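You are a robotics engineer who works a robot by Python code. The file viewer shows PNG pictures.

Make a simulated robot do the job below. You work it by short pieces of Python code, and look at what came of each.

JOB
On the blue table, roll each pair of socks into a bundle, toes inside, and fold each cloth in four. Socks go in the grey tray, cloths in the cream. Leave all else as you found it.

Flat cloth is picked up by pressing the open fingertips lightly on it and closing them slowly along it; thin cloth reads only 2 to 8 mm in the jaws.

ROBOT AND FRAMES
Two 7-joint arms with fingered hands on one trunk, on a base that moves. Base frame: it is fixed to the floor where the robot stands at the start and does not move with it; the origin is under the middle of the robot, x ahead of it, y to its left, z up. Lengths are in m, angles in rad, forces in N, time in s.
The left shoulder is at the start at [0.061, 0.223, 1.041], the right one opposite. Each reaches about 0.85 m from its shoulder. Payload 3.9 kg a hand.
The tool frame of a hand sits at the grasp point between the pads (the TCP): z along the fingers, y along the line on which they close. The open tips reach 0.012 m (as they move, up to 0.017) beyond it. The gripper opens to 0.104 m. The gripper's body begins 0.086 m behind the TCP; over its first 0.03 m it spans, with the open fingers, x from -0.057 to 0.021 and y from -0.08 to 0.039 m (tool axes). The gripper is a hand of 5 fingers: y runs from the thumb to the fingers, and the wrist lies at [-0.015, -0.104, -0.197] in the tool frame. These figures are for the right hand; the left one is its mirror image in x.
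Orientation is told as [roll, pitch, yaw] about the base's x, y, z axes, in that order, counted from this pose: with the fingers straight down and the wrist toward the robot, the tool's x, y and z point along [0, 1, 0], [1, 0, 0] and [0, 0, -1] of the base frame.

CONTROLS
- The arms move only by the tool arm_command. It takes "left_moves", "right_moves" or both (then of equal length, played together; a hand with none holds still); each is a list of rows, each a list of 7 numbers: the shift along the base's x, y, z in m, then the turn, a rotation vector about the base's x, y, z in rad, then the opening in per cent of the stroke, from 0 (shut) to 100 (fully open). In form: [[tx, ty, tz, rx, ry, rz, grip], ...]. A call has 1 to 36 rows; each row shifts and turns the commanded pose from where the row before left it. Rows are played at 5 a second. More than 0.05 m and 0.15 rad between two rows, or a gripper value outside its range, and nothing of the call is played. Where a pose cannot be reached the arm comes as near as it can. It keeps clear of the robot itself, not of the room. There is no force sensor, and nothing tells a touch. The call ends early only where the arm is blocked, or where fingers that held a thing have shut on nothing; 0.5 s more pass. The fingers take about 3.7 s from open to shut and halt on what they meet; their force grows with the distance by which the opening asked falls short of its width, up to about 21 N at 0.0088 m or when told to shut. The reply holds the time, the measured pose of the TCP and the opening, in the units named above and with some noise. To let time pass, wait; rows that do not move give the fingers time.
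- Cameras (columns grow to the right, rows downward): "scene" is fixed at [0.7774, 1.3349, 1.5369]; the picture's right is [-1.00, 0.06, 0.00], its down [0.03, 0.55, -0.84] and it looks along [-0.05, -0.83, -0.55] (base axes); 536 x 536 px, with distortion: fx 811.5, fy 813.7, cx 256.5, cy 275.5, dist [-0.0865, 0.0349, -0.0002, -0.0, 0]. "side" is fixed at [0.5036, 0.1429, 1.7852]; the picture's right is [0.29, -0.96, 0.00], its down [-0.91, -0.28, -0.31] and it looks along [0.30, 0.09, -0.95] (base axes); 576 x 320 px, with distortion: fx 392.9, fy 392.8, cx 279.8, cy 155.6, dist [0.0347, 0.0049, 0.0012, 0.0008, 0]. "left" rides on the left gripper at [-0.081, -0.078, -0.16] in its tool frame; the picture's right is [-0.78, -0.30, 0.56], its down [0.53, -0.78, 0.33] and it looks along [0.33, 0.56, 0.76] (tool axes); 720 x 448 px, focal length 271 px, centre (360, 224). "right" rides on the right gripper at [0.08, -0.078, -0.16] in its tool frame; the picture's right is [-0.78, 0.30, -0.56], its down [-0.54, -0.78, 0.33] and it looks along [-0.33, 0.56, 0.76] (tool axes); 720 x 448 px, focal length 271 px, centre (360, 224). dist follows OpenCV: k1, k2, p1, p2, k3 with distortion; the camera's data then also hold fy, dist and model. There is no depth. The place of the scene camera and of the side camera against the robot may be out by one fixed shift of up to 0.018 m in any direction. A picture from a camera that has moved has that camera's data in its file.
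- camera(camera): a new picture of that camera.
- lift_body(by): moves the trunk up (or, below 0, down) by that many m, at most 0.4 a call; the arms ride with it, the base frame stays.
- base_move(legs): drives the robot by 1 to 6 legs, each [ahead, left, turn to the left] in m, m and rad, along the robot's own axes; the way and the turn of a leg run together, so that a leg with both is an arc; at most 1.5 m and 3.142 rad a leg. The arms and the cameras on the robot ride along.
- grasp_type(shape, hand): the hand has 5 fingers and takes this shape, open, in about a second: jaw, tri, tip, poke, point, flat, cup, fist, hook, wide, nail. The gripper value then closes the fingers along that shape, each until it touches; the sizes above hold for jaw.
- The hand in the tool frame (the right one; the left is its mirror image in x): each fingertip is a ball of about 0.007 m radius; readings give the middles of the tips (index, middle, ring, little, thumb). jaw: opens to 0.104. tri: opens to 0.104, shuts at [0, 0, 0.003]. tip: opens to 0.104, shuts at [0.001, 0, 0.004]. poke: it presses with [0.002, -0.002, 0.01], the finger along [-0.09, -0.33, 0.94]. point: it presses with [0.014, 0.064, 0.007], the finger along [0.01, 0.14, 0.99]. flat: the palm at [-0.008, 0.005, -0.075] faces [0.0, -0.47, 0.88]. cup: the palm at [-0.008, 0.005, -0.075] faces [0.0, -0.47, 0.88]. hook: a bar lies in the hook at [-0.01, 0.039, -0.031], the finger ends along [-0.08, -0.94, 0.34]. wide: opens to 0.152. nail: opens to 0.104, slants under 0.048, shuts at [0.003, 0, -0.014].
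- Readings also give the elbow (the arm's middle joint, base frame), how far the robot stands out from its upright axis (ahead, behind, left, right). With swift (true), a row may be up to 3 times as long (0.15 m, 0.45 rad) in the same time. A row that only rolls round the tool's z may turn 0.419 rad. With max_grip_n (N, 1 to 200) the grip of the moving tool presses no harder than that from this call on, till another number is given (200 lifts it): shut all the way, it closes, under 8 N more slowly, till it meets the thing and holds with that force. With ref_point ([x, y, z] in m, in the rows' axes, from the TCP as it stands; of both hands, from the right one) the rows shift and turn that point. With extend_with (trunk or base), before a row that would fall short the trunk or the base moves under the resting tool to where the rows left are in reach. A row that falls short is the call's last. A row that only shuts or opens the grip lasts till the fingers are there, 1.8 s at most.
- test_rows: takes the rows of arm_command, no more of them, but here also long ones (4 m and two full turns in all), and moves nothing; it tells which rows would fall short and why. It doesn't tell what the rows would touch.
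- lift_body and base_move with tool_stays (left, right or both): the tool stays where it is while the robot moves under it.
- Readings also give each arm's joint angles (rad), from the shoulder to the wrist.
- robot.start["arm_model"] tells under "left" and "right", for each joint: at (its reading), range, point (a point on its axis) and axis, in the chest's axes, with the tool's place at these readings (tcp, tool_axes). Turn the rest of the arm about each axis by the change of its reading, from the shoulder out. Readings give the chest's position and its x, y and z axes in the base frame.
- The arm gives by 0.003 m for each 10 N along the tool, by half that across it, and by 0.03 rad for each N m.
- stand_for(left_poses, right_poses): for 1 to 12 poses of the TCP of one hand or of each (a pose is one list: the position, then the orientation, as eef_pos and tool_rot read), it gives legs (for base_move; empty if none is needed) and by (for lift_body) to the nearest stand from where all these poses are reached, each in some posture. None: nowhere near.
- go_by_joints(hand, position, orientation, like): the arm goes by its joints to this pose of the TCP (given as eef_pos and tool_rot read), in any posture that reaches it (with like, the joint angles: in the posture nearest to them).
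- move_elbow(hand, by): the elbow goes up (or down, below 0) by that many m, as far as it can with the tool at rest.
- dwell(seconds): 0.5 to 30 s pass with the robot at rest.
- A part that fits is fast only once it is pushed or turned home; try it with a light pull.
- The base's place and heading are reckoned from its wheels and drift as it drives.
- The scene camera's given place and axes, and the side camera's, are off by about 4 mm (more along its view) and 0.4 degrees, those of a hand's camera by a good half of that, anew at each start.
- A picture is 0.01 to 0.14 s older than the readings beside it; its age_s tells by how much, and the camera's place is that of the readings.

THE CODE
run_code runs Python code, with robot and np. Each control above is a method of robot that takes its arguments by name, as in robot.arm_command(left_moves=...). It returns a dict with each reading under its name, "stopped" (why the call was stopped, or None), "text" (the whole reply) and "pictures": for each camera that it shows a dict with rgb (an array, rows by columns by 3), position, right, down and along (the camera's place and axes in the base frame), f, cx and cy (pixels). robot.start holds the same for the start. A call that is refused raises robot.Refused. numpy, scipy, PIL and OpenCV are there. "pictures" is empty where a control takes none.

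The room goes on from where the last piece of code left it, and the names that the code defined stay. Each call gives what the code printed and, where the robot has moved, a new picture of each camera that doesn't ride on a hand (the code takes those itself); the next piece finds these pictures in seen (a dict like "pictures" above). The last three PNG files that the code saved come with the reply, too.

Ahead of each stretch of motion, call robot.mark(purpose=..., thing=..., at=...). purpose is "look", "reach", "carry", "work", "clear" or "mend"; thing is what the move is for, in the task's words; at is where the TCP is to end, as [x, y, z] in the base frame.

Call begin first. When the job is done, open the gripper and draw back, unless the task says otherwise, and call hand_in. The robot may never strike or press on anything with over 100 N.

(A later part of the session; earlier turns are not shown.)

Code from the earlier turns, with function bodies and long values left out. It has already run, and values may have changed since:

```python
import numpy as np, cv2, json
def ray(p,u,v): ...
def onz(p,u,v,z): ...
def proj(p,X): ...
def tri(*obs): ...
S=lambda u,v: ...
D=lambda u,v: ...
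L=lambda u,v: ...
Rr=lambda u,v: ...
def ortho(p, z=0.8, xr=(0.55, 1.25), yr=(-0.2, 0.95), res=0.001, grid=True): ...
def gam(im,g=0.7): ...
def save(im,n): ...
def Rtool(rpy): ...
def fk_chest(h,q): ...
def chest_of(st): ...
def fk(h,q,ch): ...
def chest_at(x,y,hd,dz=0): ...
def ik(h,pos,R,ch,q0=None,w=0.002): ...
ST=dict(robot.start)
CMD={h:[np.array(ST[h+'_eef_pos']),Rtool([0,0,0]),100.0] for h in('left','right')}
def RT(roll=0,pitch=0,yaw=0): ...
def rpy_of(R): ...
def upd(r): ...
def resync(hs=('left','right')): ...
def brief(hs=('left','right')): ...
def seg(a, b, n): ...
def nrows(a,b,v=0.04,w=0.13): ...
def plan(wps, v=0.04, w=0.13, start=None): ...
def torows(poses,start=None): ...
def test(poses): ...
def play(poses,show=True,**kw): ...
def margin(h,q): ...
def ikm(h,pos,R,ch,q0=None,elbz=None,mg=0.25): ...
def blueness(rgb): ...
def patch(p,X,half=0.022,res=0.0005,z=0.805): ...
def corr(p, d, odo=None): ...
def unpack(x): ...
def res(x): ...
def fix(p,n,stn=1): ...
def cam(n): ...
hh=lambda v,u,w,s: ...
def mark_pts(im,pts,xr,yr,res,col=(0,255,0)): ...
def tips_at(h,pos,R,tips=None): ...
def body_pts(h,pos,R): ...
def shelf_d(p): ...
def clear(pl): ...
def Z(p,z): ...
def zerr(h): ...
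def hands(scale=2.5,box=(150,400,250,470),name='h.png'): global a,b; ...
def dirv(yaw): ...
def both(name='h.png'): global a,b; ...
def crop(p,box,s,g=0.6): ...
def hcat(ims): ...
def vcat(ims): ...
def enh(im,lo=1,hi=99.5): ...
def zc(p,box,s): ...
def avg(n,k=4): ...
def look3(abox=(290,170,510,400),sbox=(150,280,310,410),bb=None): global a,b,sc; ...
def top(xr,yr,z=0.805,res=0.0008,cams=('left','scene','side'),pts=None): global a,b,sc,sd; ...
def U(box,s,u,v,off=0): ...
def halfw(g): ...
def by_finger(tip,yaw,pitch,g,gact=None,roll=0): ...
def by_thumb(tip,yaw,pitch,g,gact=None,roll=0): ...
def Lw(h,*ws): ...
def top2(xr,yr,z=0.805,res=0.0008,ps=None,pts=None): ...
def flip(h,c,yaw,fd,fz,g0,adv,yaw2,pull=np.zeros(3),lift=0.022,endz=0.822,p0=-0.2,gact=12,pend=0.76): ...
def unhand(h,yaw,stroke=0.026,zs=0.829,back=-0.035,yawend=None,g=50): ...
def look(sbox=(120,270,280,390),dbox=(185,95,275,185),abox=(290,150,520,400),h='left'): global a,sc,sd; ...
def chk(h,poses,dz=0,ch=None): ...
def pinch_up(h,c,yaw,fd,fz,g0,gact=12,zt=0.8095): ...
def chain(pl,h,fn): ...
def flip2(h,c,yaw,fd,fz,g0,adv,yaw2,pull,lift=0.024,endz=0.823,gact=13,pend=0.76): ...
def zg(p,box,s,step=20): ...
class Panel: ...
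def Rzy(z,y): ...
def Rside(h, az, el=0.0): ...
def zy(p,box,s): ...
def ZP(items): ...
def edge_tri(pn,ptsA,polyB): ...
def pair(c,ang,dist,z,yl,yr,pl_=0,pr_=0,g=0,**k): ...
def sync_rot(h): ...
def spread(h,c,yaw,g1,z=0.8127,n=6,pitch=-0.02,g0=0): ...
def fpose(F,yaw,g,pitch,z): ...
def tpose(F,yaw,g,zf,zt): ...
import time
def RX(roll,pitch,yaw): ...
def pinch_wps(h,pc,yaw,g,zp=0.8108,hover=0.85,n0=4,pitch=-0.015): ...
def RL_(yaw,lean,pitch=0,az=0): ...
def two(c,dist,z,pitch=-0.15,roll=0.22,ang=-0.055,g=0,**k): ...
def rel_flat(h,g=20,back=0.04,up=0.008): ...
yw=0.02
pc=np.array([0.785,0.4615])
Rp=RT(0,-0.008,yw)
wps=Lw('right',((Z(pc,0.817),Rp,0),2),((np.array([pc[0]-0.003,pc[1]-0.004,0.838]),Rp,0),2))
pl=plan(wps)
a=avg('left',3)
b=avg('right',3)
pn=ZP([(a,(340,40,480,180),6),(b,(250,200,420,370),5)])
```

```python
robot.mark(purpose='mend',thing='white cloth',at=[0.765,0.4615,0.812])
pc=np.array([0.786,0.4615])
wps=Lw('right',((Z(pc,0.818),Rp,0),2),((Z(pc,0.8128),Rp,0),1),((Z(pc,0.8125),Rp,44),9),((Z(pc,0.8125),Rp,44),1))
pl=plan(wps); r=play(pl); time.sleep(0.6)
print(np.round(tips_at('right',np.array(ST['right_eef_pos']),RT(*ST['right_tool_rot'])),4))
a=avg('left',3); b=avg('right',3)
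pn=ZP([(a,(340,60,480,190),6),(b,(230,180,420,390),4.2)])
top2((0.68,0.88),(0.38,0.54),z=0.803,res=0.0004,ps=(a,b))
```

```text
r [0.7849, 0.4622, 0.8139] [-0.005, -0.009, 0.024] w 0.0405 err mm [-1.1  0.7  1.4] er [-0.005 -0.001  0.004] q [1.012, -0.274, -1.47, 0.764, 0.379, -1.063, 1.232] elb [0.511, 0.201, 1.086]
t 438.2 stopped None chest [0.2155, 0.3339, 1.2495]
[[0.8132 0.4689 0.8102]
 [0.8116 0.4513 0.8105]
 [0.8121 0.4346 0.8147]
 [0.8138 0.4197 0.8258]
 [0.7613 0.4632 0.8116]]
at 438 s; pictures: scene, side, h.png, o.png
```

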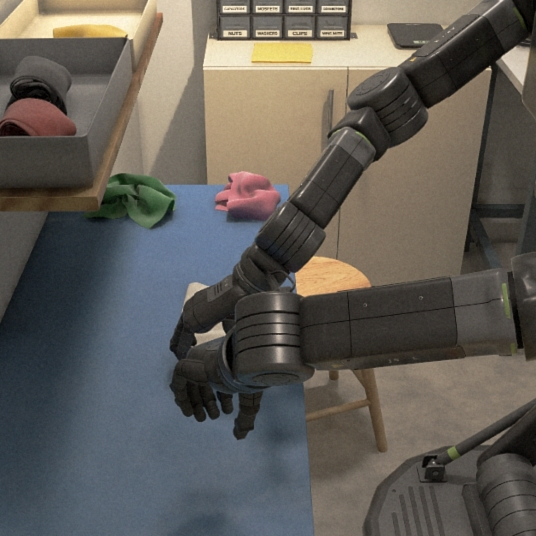

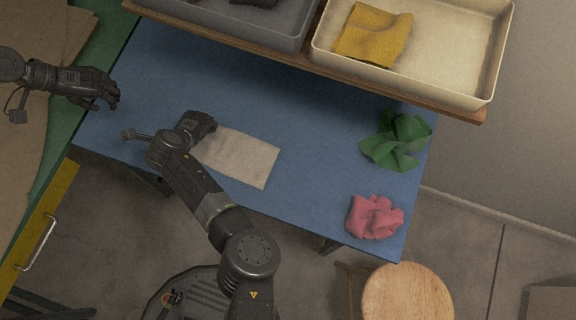

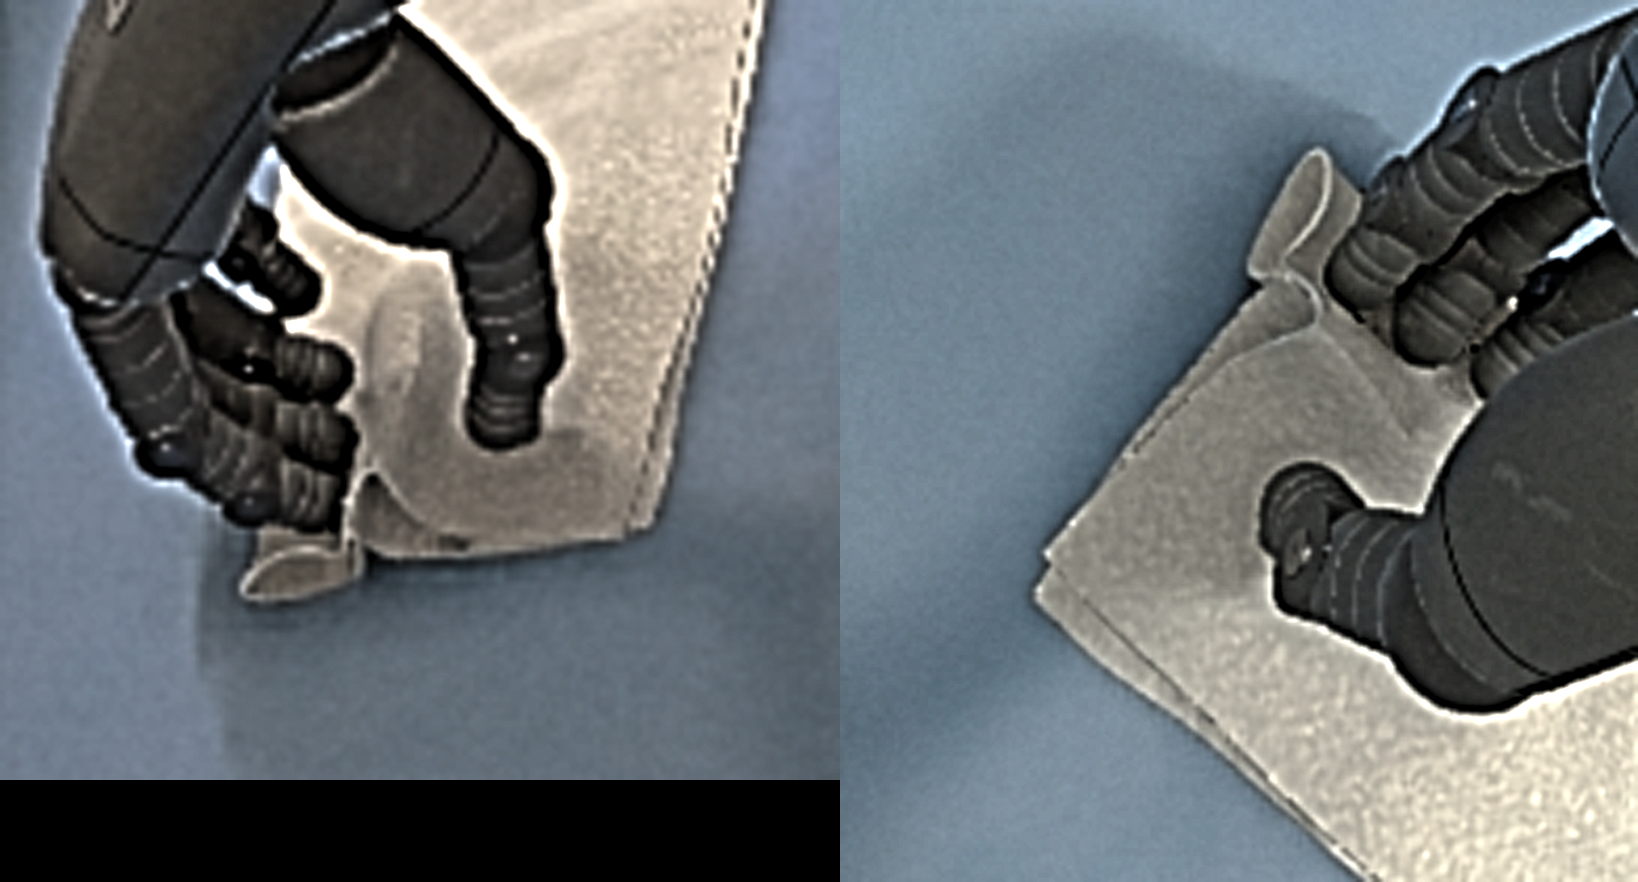

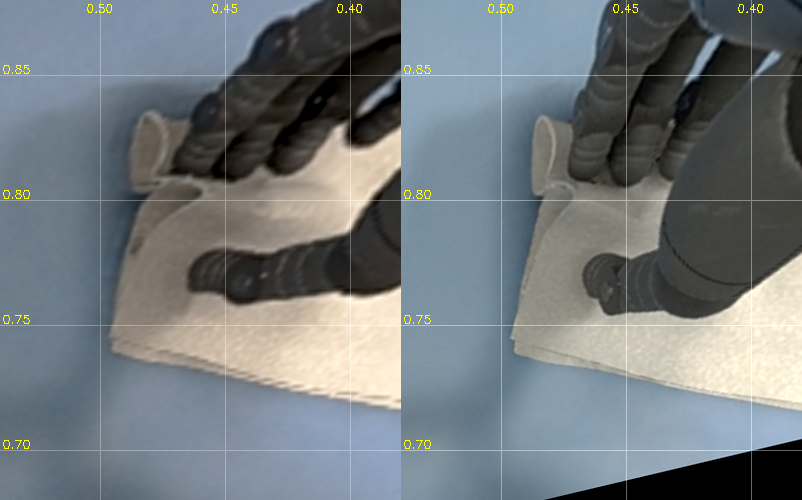

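```python
a=avg('left',8); b=avg('right',8)
pn=ZP([(a,(372,125,432,170),15),(b,(300,205,370,295),10)])
```

```text
at 438 s; pictures: h.png
```

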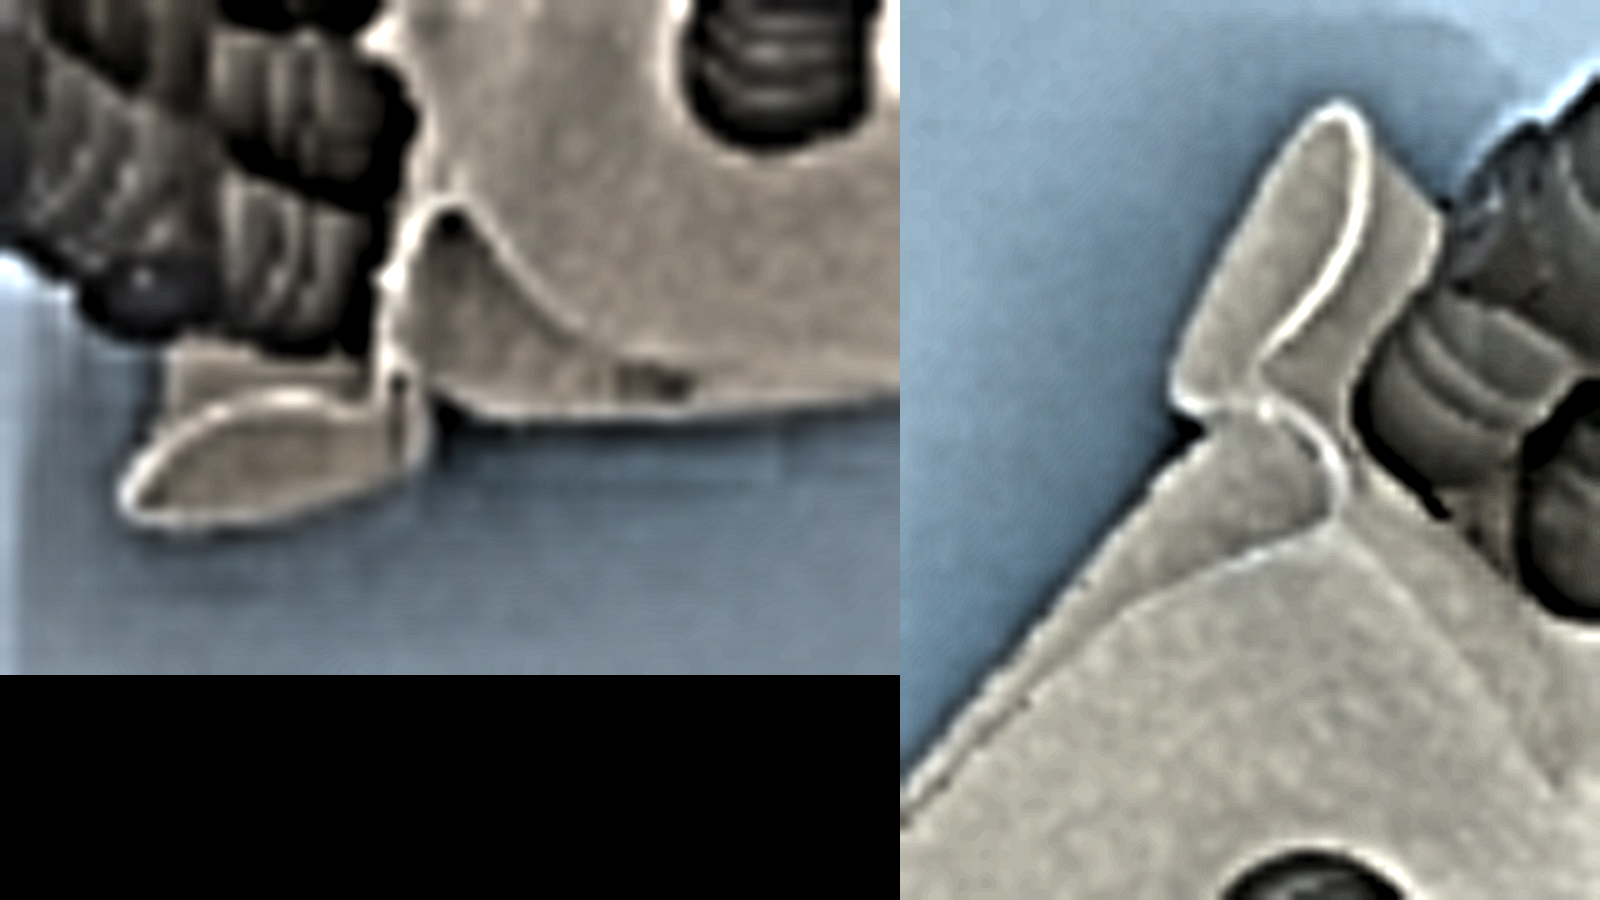

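```python
F=(0.8135,0.462)
Tn=(F[0]-2*halfw(20),0.4615)
def thumb_fixed(Tn,yaw,g,z,pitch=-0.008):
    R=RT(0,pitch,yaw); p=np.array([Tn[0],Tn[1],0])+dirv(yaw)*halfw(g); p[2]=z; return (p,R,g)
wps=Lw('right',(tpose(F,yw,44,0.8095,0.8165),2),(tpose(F,yw,20,0.8095,0.815),5),(thumb_fixed(Tn,yw,20,0.8112),2),(thumb_fixed(Tn,yw,0,0.8112),5),(thumb_fixed(Tn,yw,0,0.8112),2))
pl=plan(wps); r=play(pl); time.sleep(0.4)
print(np.round(tips_at('right',np.array(ST['right_eef_pos']),RT(*ST['right_tool_rot'])),4))
a=avg('left',4); b=avg('right',4)
pn=ZP([(a,(360,100,460,180),8),(b,(260,200,400,340),6)])
```

```text
r [0.7828, 0.4617, 0.8135] [0.0, -0.017, 0.024] w 0.0119 err mm [-2.6  0.1  2.3] er [ 0.    -0.009  0.004] q [1.045, -0.257, -1.562, 0.796, 0.438, -1.051, 1.297] elb [0.517, 0.196, 1.093]
t 442.1 stopped None chest [0.2157, 0.3339, 1.2498]
[[0.7944 0.4674 0.811 ]
 [0.7942 0.4502 0.8108]
 [0.7927 0.434  0.8126]
 [0.7944 0.4194 0.826 ]
 [0.7784 0.4617 0.8135]]
at 442 s; pictures: scene, side, h.png
```

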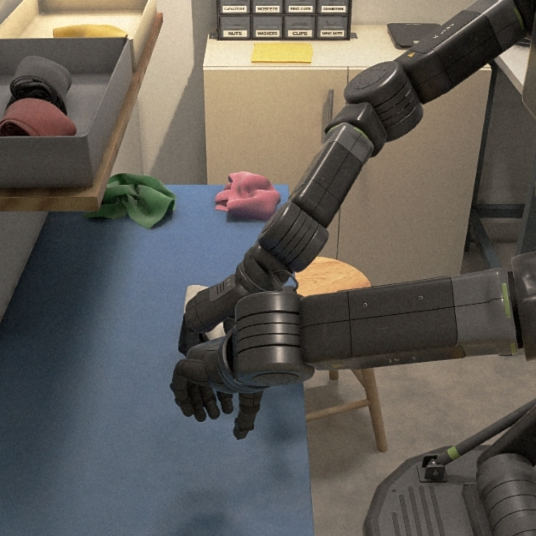

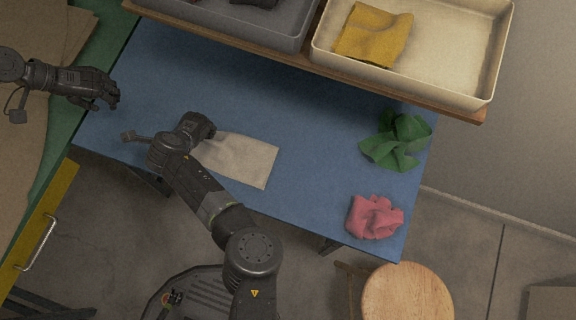

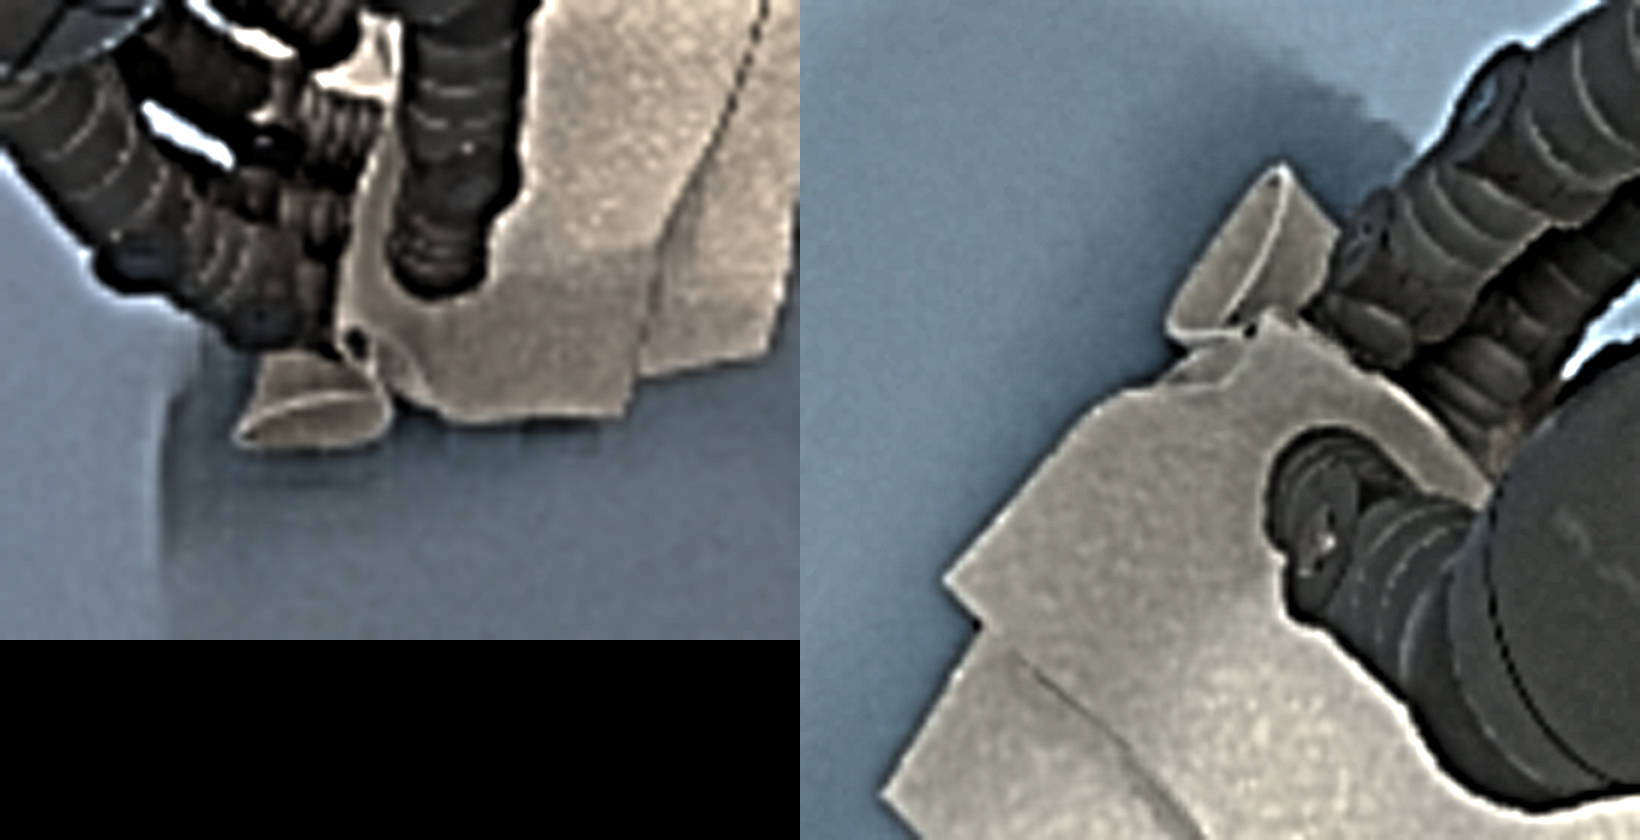

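```python
p_,R_,_=CMD['right']
wps=Lw('right',((Z(p_,0.818),R_,0),2),((np.array([p_[0]-0.003,p_[1]-0.004,0.842]),R_,0),2))
pl=plan(wps); r=play(pl); print(ST['right_fingertips'])
a=avg('left',3); b=avg('right',3)
pn=ZP([(a,(340,40,480,180),6),(b,(250,200,420,370),5)])
```

```text
r [0.7785, 0.4578, 0.8428] [-0.002, -0.012, 0.024] w 0.0116 err mm [-3.9  0.2  0.8] er [-0.002 -0.004  0.004] q [1.08, -0.202, -1.531, 0.939, 0.452, -1.15, 1.297] elb [0.526, 0.178, 1.101]
t 443.6 stopped None chest [0.2161, 0.3338, 1.2498]
[[0.0057, 0.0125, 0.0036], [-0.0118, 0.0111, 0.0029], [-0.0284, 0.008, 0.0011], [-0.0423, 0.0108, -0.0121], [0.0001, -0.0044, -0.0001]]
at 444 s; pictures: scene, side, h.png
```

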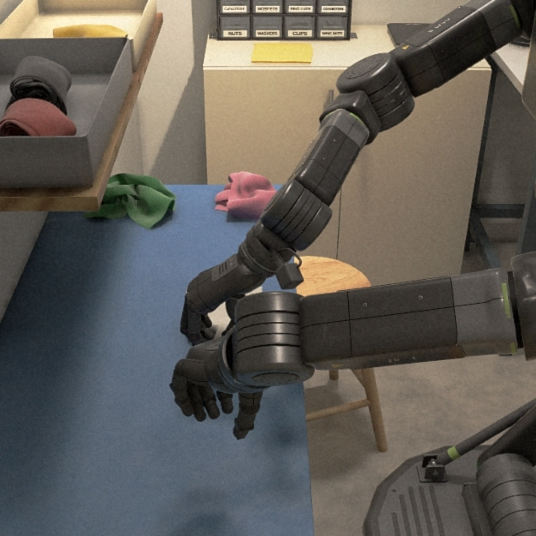

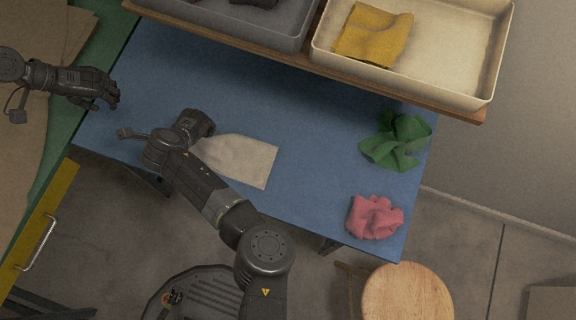

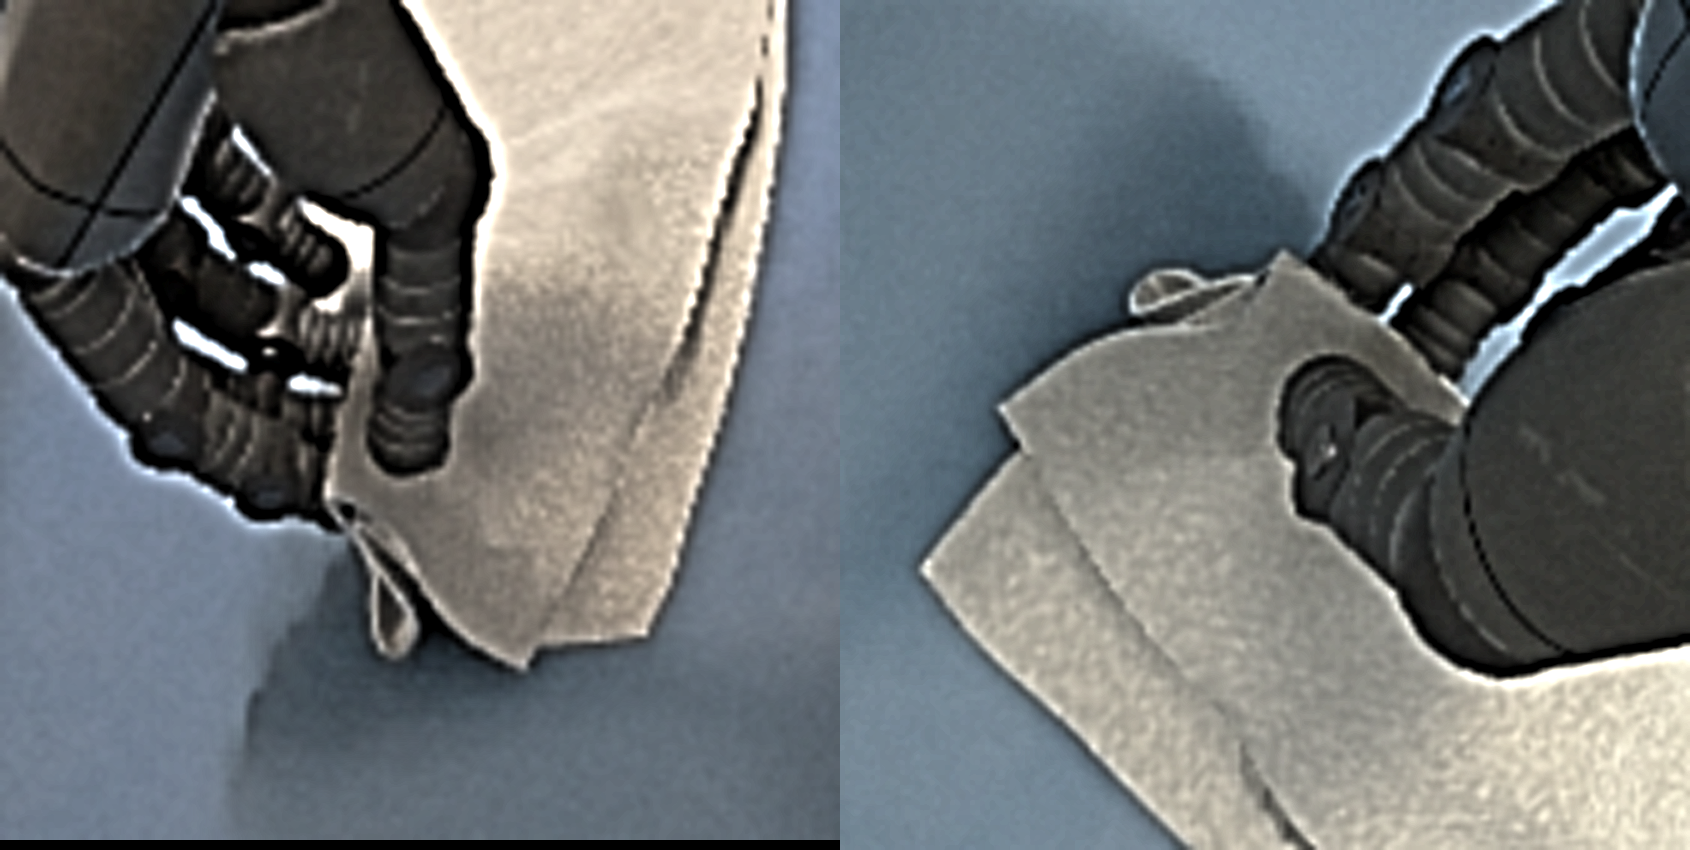

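```python
robot.mark(purpose='carry',thing='white cloth',at=[0.945,0.06,1.40])
wps=Lw('right',((np.array([0.775,0.42,0.92]),RT(0.1,-0.04,0.02),0),3))
pl=plan(wps); r=play(pl); print(ST['right_fingertips'])
a=avg('left',2); b=avg('right',2); sc=avg('scene',2)
pn=ZP([(a,(340,0,480,150),5),(b,(250,220,450,420),4),(sc,(170,250,290,380),3.5)])
```

```text
r [0.7716, 0.4199, 0.9214] [0.1, -0.045, 0.019] w 0.0116 err mm [-3.4 -0.1  1.4] er [ 0.    -0.005 -0.001] q [1.162, 0.037, -1.457, 1.36, 0.503, -1.281, 1.361] elb [0.545, 0.1, 1.12]
t 444.6 stopped None chest [0.216, 0.333, 1.2491]
[[0.0057, 0.0125, 0.0036], [-0.0118, 0.0111, 0.0029], [-0.0284, 0.008, 0.0011], [-0.0423, 0.0108, -0.0121], [0.0001, -0.0044, -0.0001]]
at 445 s; pictures: scene, side, h.png
```

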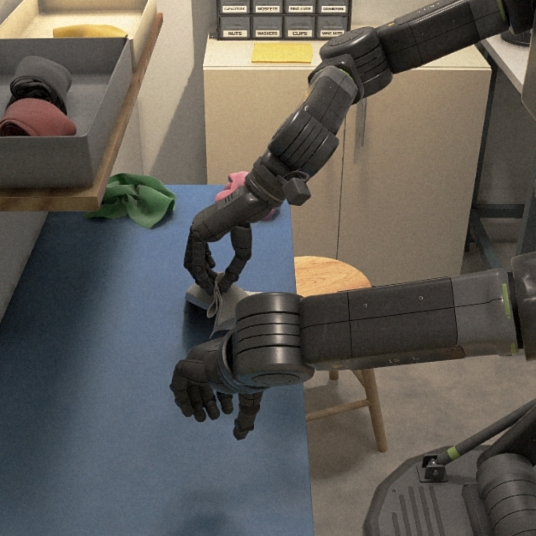

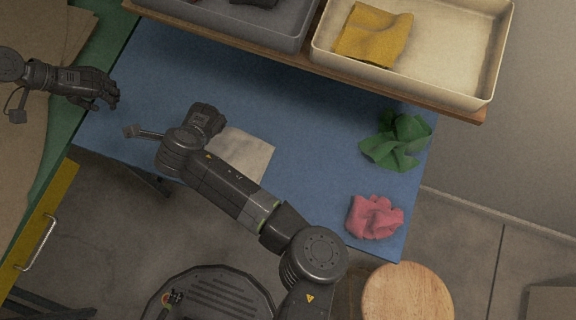

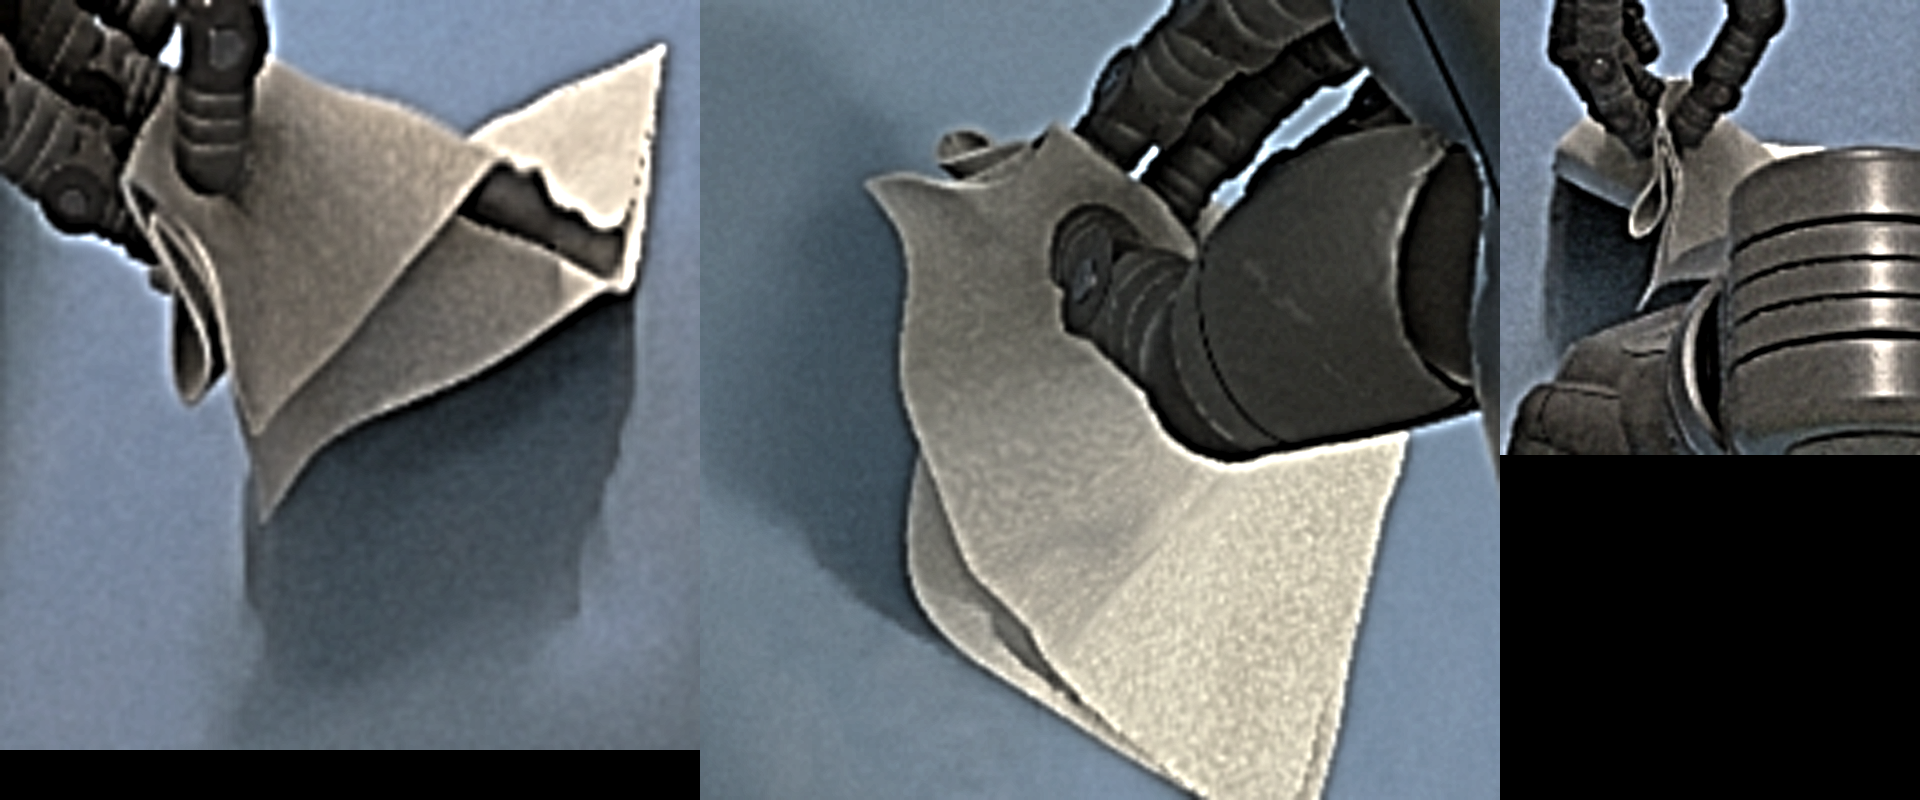

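```python
wps=Lw('right',((np.array([0.765,0.33,1.05]),RT(0.35,-0.1,0.04),0),5),((np.array([0.755,0.17,1.29]),RT(0.55,-0.25,0.05),0),8),((np.array([0.785,0.10,1.41]),RT(0.55,-0.35,0.05),0),4),((np.array([0.85,0.08,1.435]),RT(0.55,-0.4,0.05),0),3),((np.array([0.925,0.068,1.42]),RT(0.55,-0.42,0.05),0),4),((np.array([0.94,0.066,1.388]),RT(0.55,-0.36,0.05),0),3))
pl=plan(wps); clear(pl); t_=robot.test_rows(**torows(pl))['text']; print(t_[:200])
if t_.startswith('every'):
    r=play(pl); time.sleep(2.5)
    b=cam('right'); sc=cam('scene'); sd=cam('side')
    pn=ZP([(b,(220,220,500,448),3),(sd,(330,0,480,110),4.5),(sc,(20,0,160,60),3)])
```

```text
right rows 27 shelf clearance 0.057 at 5 body over table 0.166
every row is in reach
right fingertips at the last pose, as now bent (base frame): [[0.948, 0.073, 1.393], [0.951, 0.059, 1.385], [0.951, 0.043, 1.377], [0.953, 0.024, 1.382], [0.933, 0.066, 1.388]]
r [0.9374, 0.0662, 1.3883] [0.543, -0.368, 0.047] w 0.0116 err mm [-2.6  0.2  0.3] er [-0.006 -0.008 -0.005] q [1.822, 0.401, -0.768, 0.522, 1.41, -1.189, 0.045] elb [0.531, -0.023, 1.339]
t 450.7 stopped None chest [0.2165, 0.3315, 1.25]
at 453 s; pictures: scene, side, h.png
```

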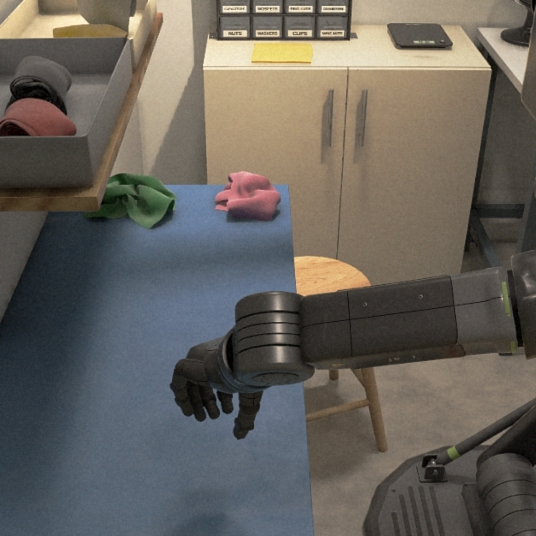

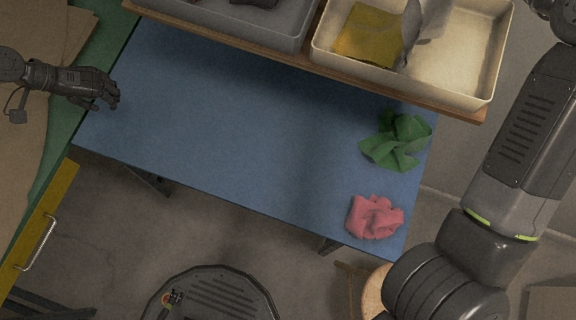

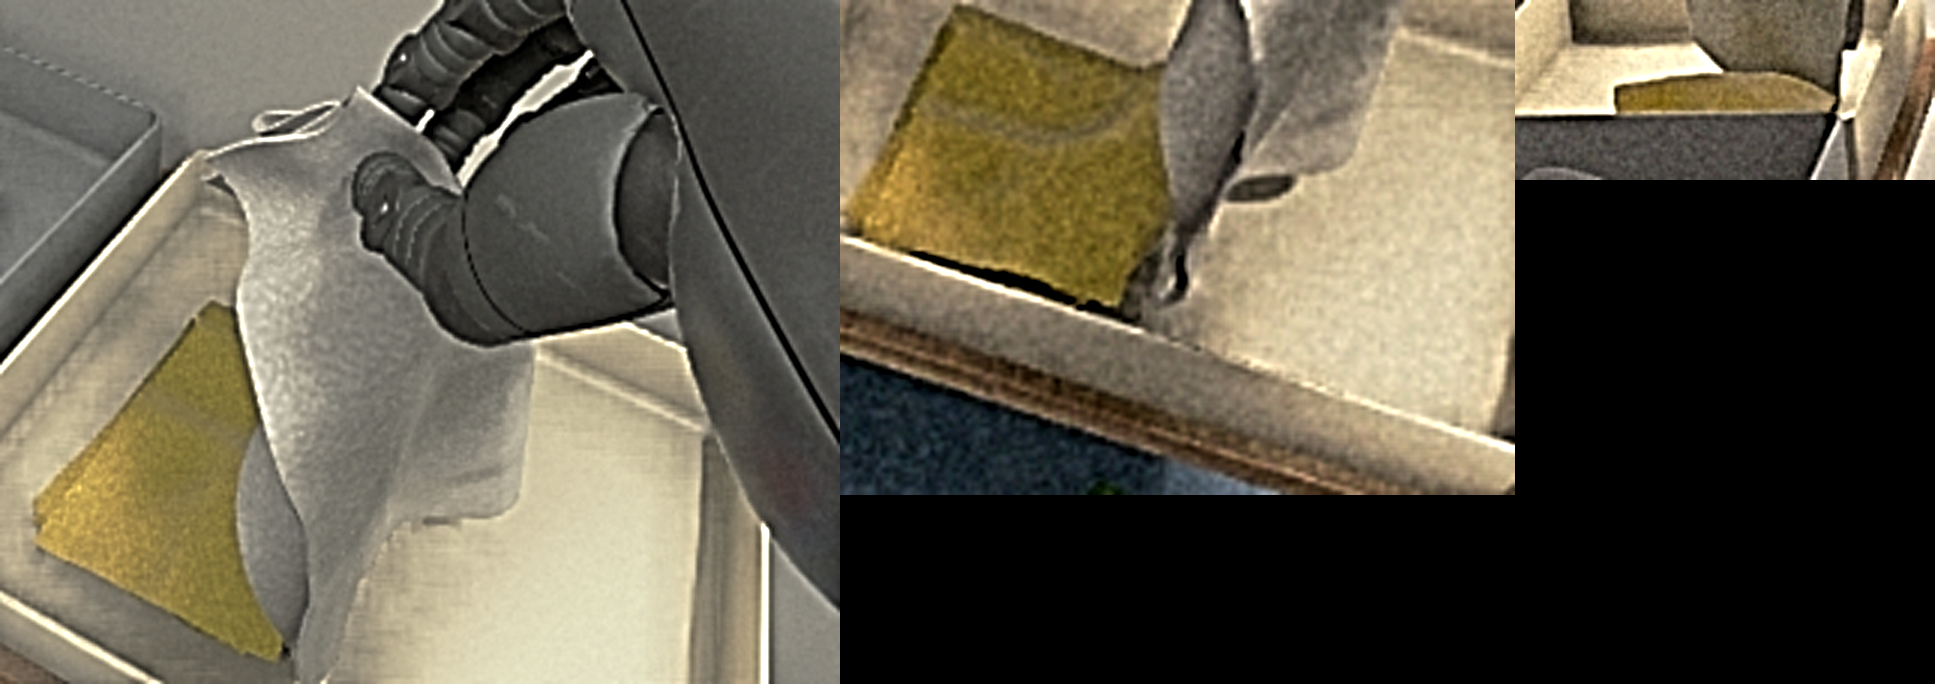

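```python
b=avg('right',2); sd=avg('side',3)
pn=ZP([(b,(280,320,430,448),5),(sd,(380,10,460,85),9)])
```

```text
at 453 s; pictures: h.png
```

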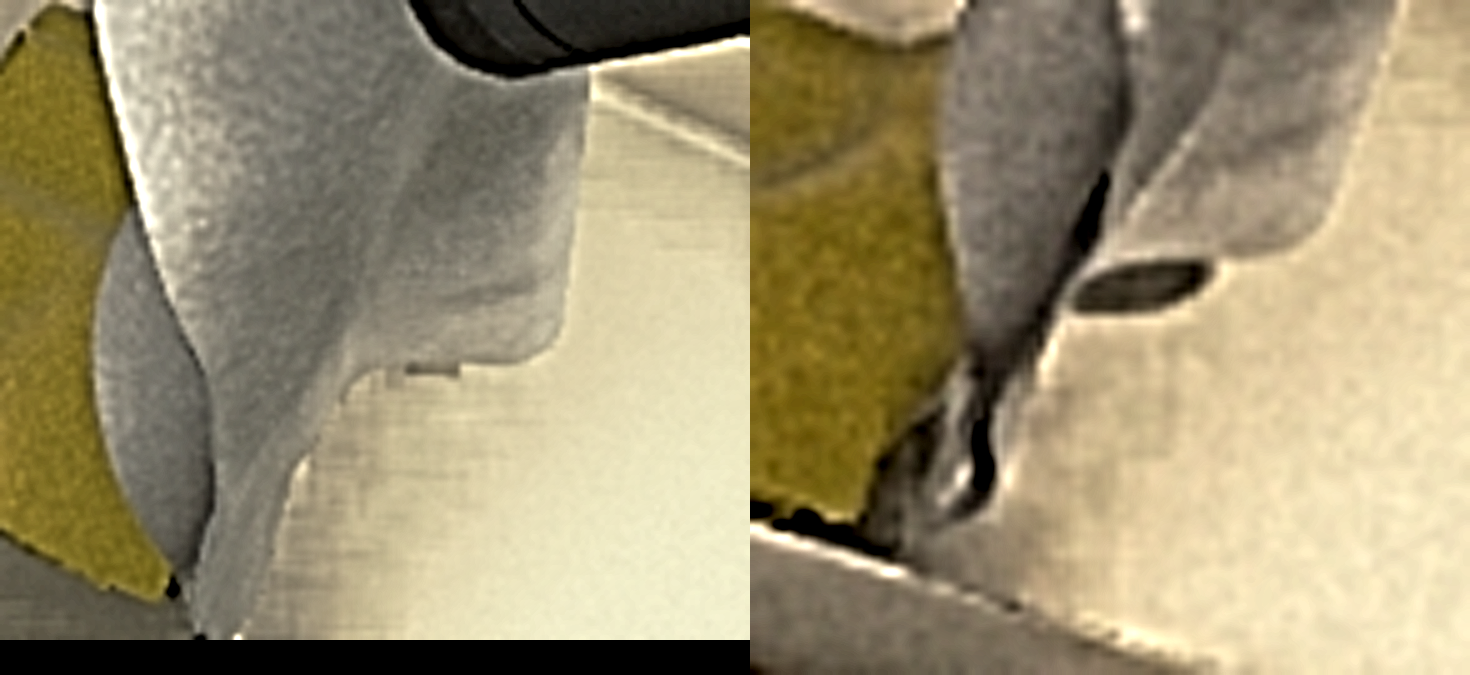

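```python
print(pn.tri((555,350),(1310,245)), pn.z((945,505),1.165), pn.tri((355,380),(1085,275)))
wps=Lw('right',((np.array([0.946,0.070,1.370]),RT(0.55,-0.33,0.15),0),2),((np.array([0.946,0.042,1.352]),RT(0.55,-0.31,0.15),0),3),((np.array([0.945,-0.003,1.317]),RT(0.52,-0.29,0.13),0),3),((np.array([0.944,-0.052,1.257]),RT(0.48,-0.26,0.10),0),4))
pl=plan(wps); clear(pl); t_=robot.test_rows(**torows(pl))['text']; print(t_[:200])
if t_.startswith('every'):
    robot.mark(purpose='work',thing='white cloth',at=[0.944,-0.052,1.257])
    r=play(pl); time.sleep(0.3)
    b=avg('right',2); sd=avg('side',3)
    pn=ZP([(b,(150,130,520,448),2.6),(sd,(370,0,520,110),6)])
    top2((0.86,1.09),(-0.12,0.14),z=1.151,res=0.0005,ps=(b,sd))
```

```text
(array([ 0.9886, -0.0089,  1.1664]), [0.0012, 0.0012]) [0.9112 0.0463 1.165 ] (array([0.9511, 0.0372, 1.1911]), [0.002, 0.002])
right rows 12 shelf clearance 0.057 at 11 body over table 0.468
right hand would fall short: row 2, 4 (row 2: the arm is stretched; short by 0.007 m and 0.035 rad; no clear posture reaches the last pose from here; it does with the base 0.1 m ahead and 0.0 to the l
at 453 s; pictures: scene, side
```

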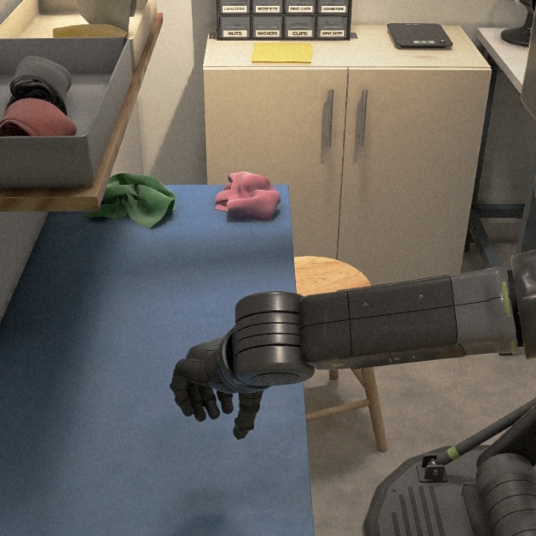

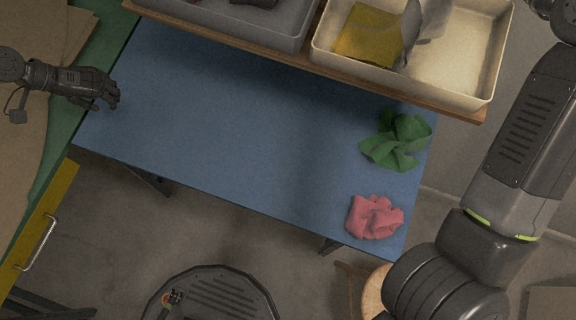

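```python
wps=Lw('right',((np.array([0.940,0.070,1.370]),RT(0.5,-0.36,0.07),0),2),((np.array([0.940,0.042,1.352]),RT(0.46,-0.35,0.07),0),3),((np.array([0.939,-0.003,1.317]),RT(0.42,-0.33,0.07),0),3),((np.array([0.938,-0.048,1.257]),RT(0.38,-0.30,0.06),0),4))
pl=plan(wps); clear(pl); t_=robot.test_rows(**torows(pl))['text']; print(t_[:200])
if t_.startswith('every'):
    robot.mark(purpose='work',thing='white cloth',at=[0.938,-0.048,1.257])
    r=play(pl); time.sleep(0.3)
    b=avg('right',2); sd=avg('side',3)
    pn=ZP([(b,(150,130,520,448),2.6),(sd,(370,0,520,110),6)])
    top2((0.86,1.09),(-0.12,0.14),z=1.151,res=0.0005,ps=(b,sd))
```

```text
right rows 12 shelf clearance 0.061 at 11 body over table 0.472
every row is in reach
right fingertips at the last pose, as now bent (base frame): [[0.947, -0.04, 1.26], [0.949, -0.056, 1.255], [0.948, -0.073, 1.249], [0.95, -0.091, 1.257], [0.931, -0.046, 1.257]]
r [0.9355, -0.0486, 1.2573] [0.373, -0.307, 0.065] w 0.0116 err mm [-2.5 -0.6  0.3] er [-0.006 -0.007  0.003] q [1.628, 0.585, -0.806, 0.583, 1.447, -1.154, -0.176] elb [0.515, -0.076, 1.279]
t 456.4 stopped None chest [0.2164, 0.331, 1.2495]
at 457 s; pictures: scene, side, h.png, o.png
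```

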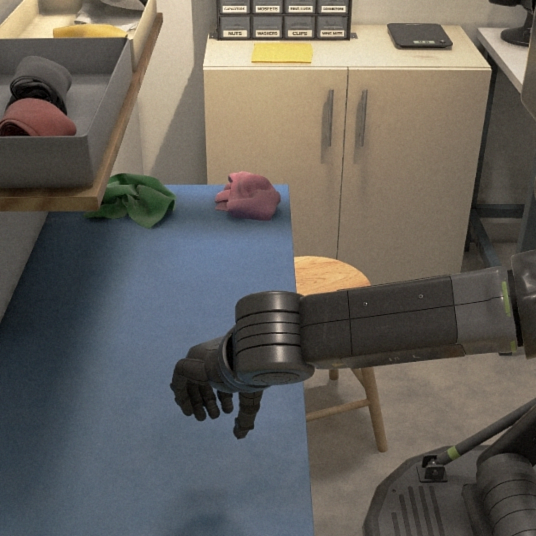

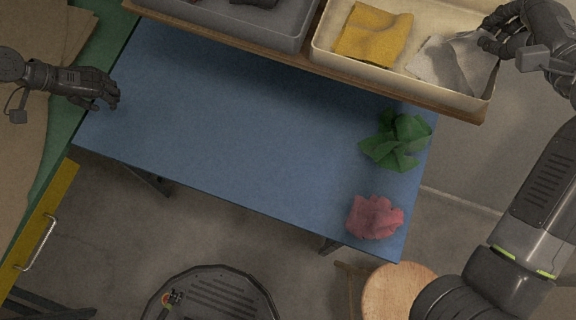

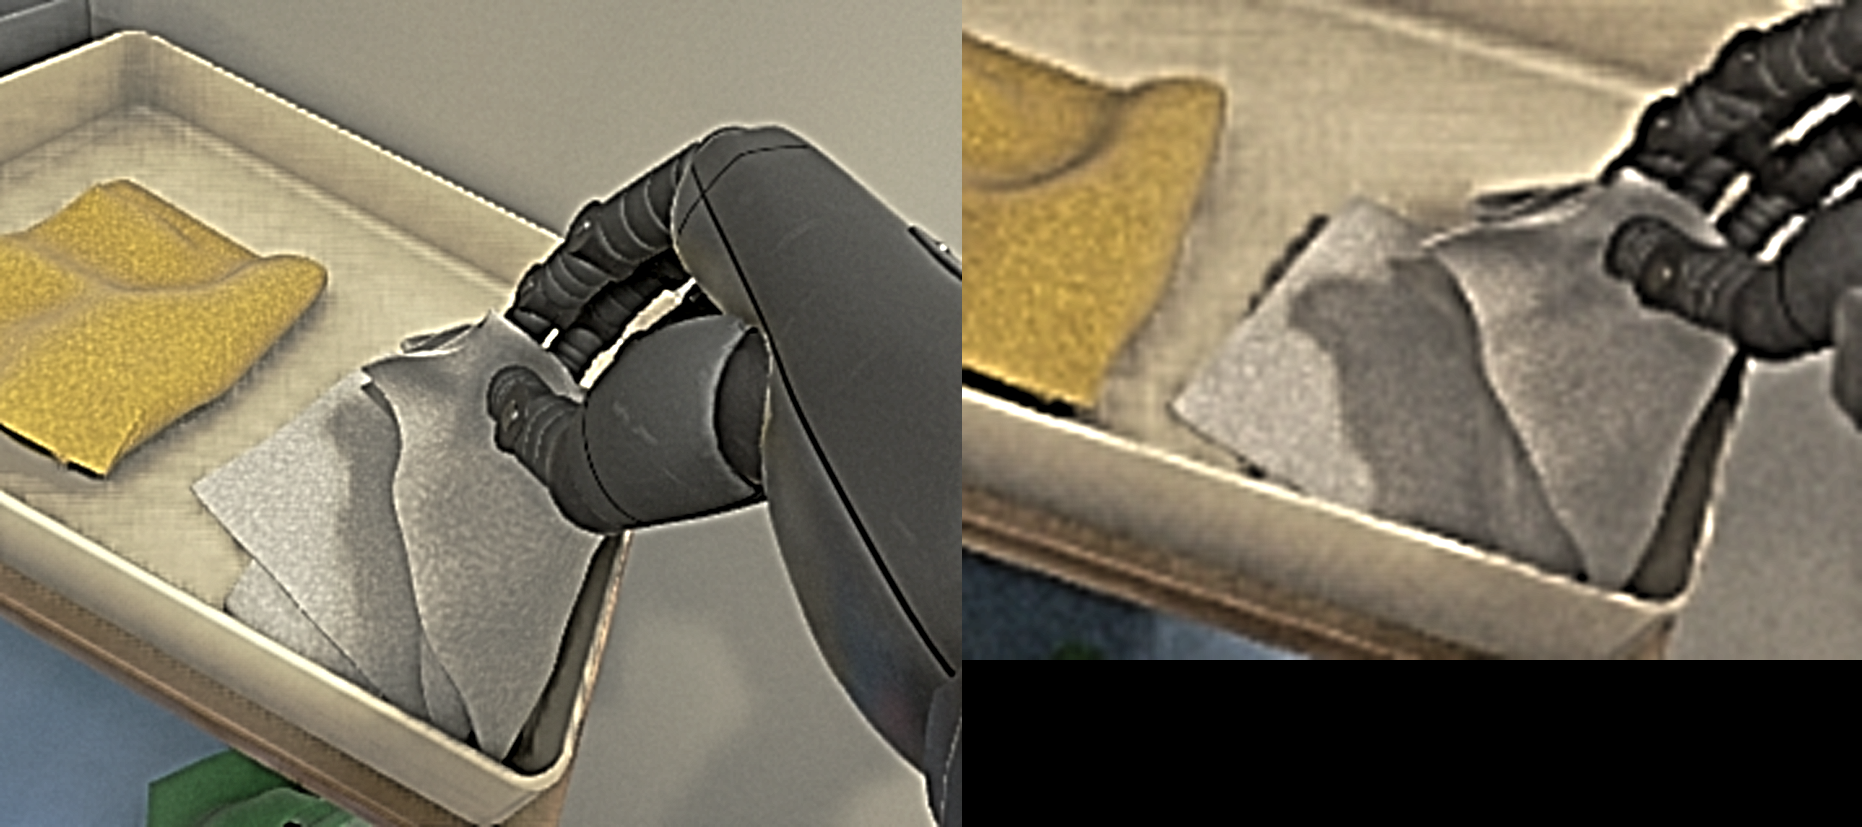

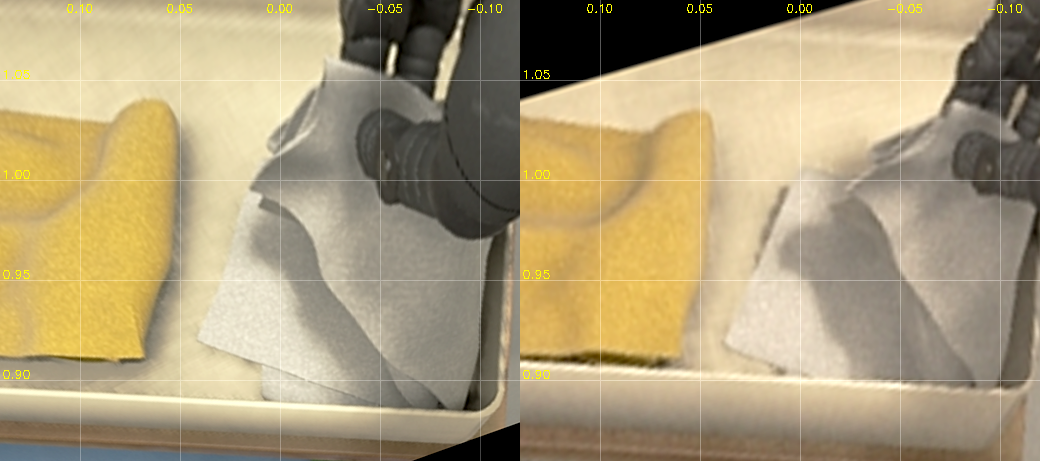

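```python
robot.mark(purpose='mend',thing='white cloth',at=[0.95,0.085,1.385])
wps=Lw('right',((np.array([0.942,0.0,1.33]),RT(0.2,-0.3,0.08),0),3),((np.array([0.95,0.085,1.385]),RT(-0.15,-0.27,0.12),0),6))
pl=plan(wps); clear(pl); t_=robot.test_rows(**torows(pl))['text']; print(t_[:200])
if t_.startswith('every'):
    r=play(pl); time.sleep(2.5)
    b=cam('right'); sc=cam('scene'); sd=cam('side')
    pn=ZP([(b,(220,220,500,448),3),(sd,(350,0,500,110),4.5),(sc,(20,0,160,60),3)])
```

```text
right rows 9 shelf clearance 0.087 at 0 body over table 0.499
every row is in reach
right fingertips at the last pose, as now bent (base frame): [[0.959, 0.092, 1.384], [0.96, 0.075, 1.388], [0.957, 0.058, 1.391], [0.957, 0.046, 1.406], [0.943, 0.087, 1.384]]
r [0.9475, 0.0866, 1.3859] [-0.152, -0.277, 0.124] w 0.0116 err mm [-2.5  1.6  0.9] er [-0.001 -0.007  0.003] q [1.97, 0.194, -1.075, 0.459, 1.021, -1.251, 0.023] elb [0.537, 0.046, 1.384]
t 459.0 stopped None chest [0.2165, 0.3329, 1.2494]
at 460 s; pictures: scene, side, h.png
```

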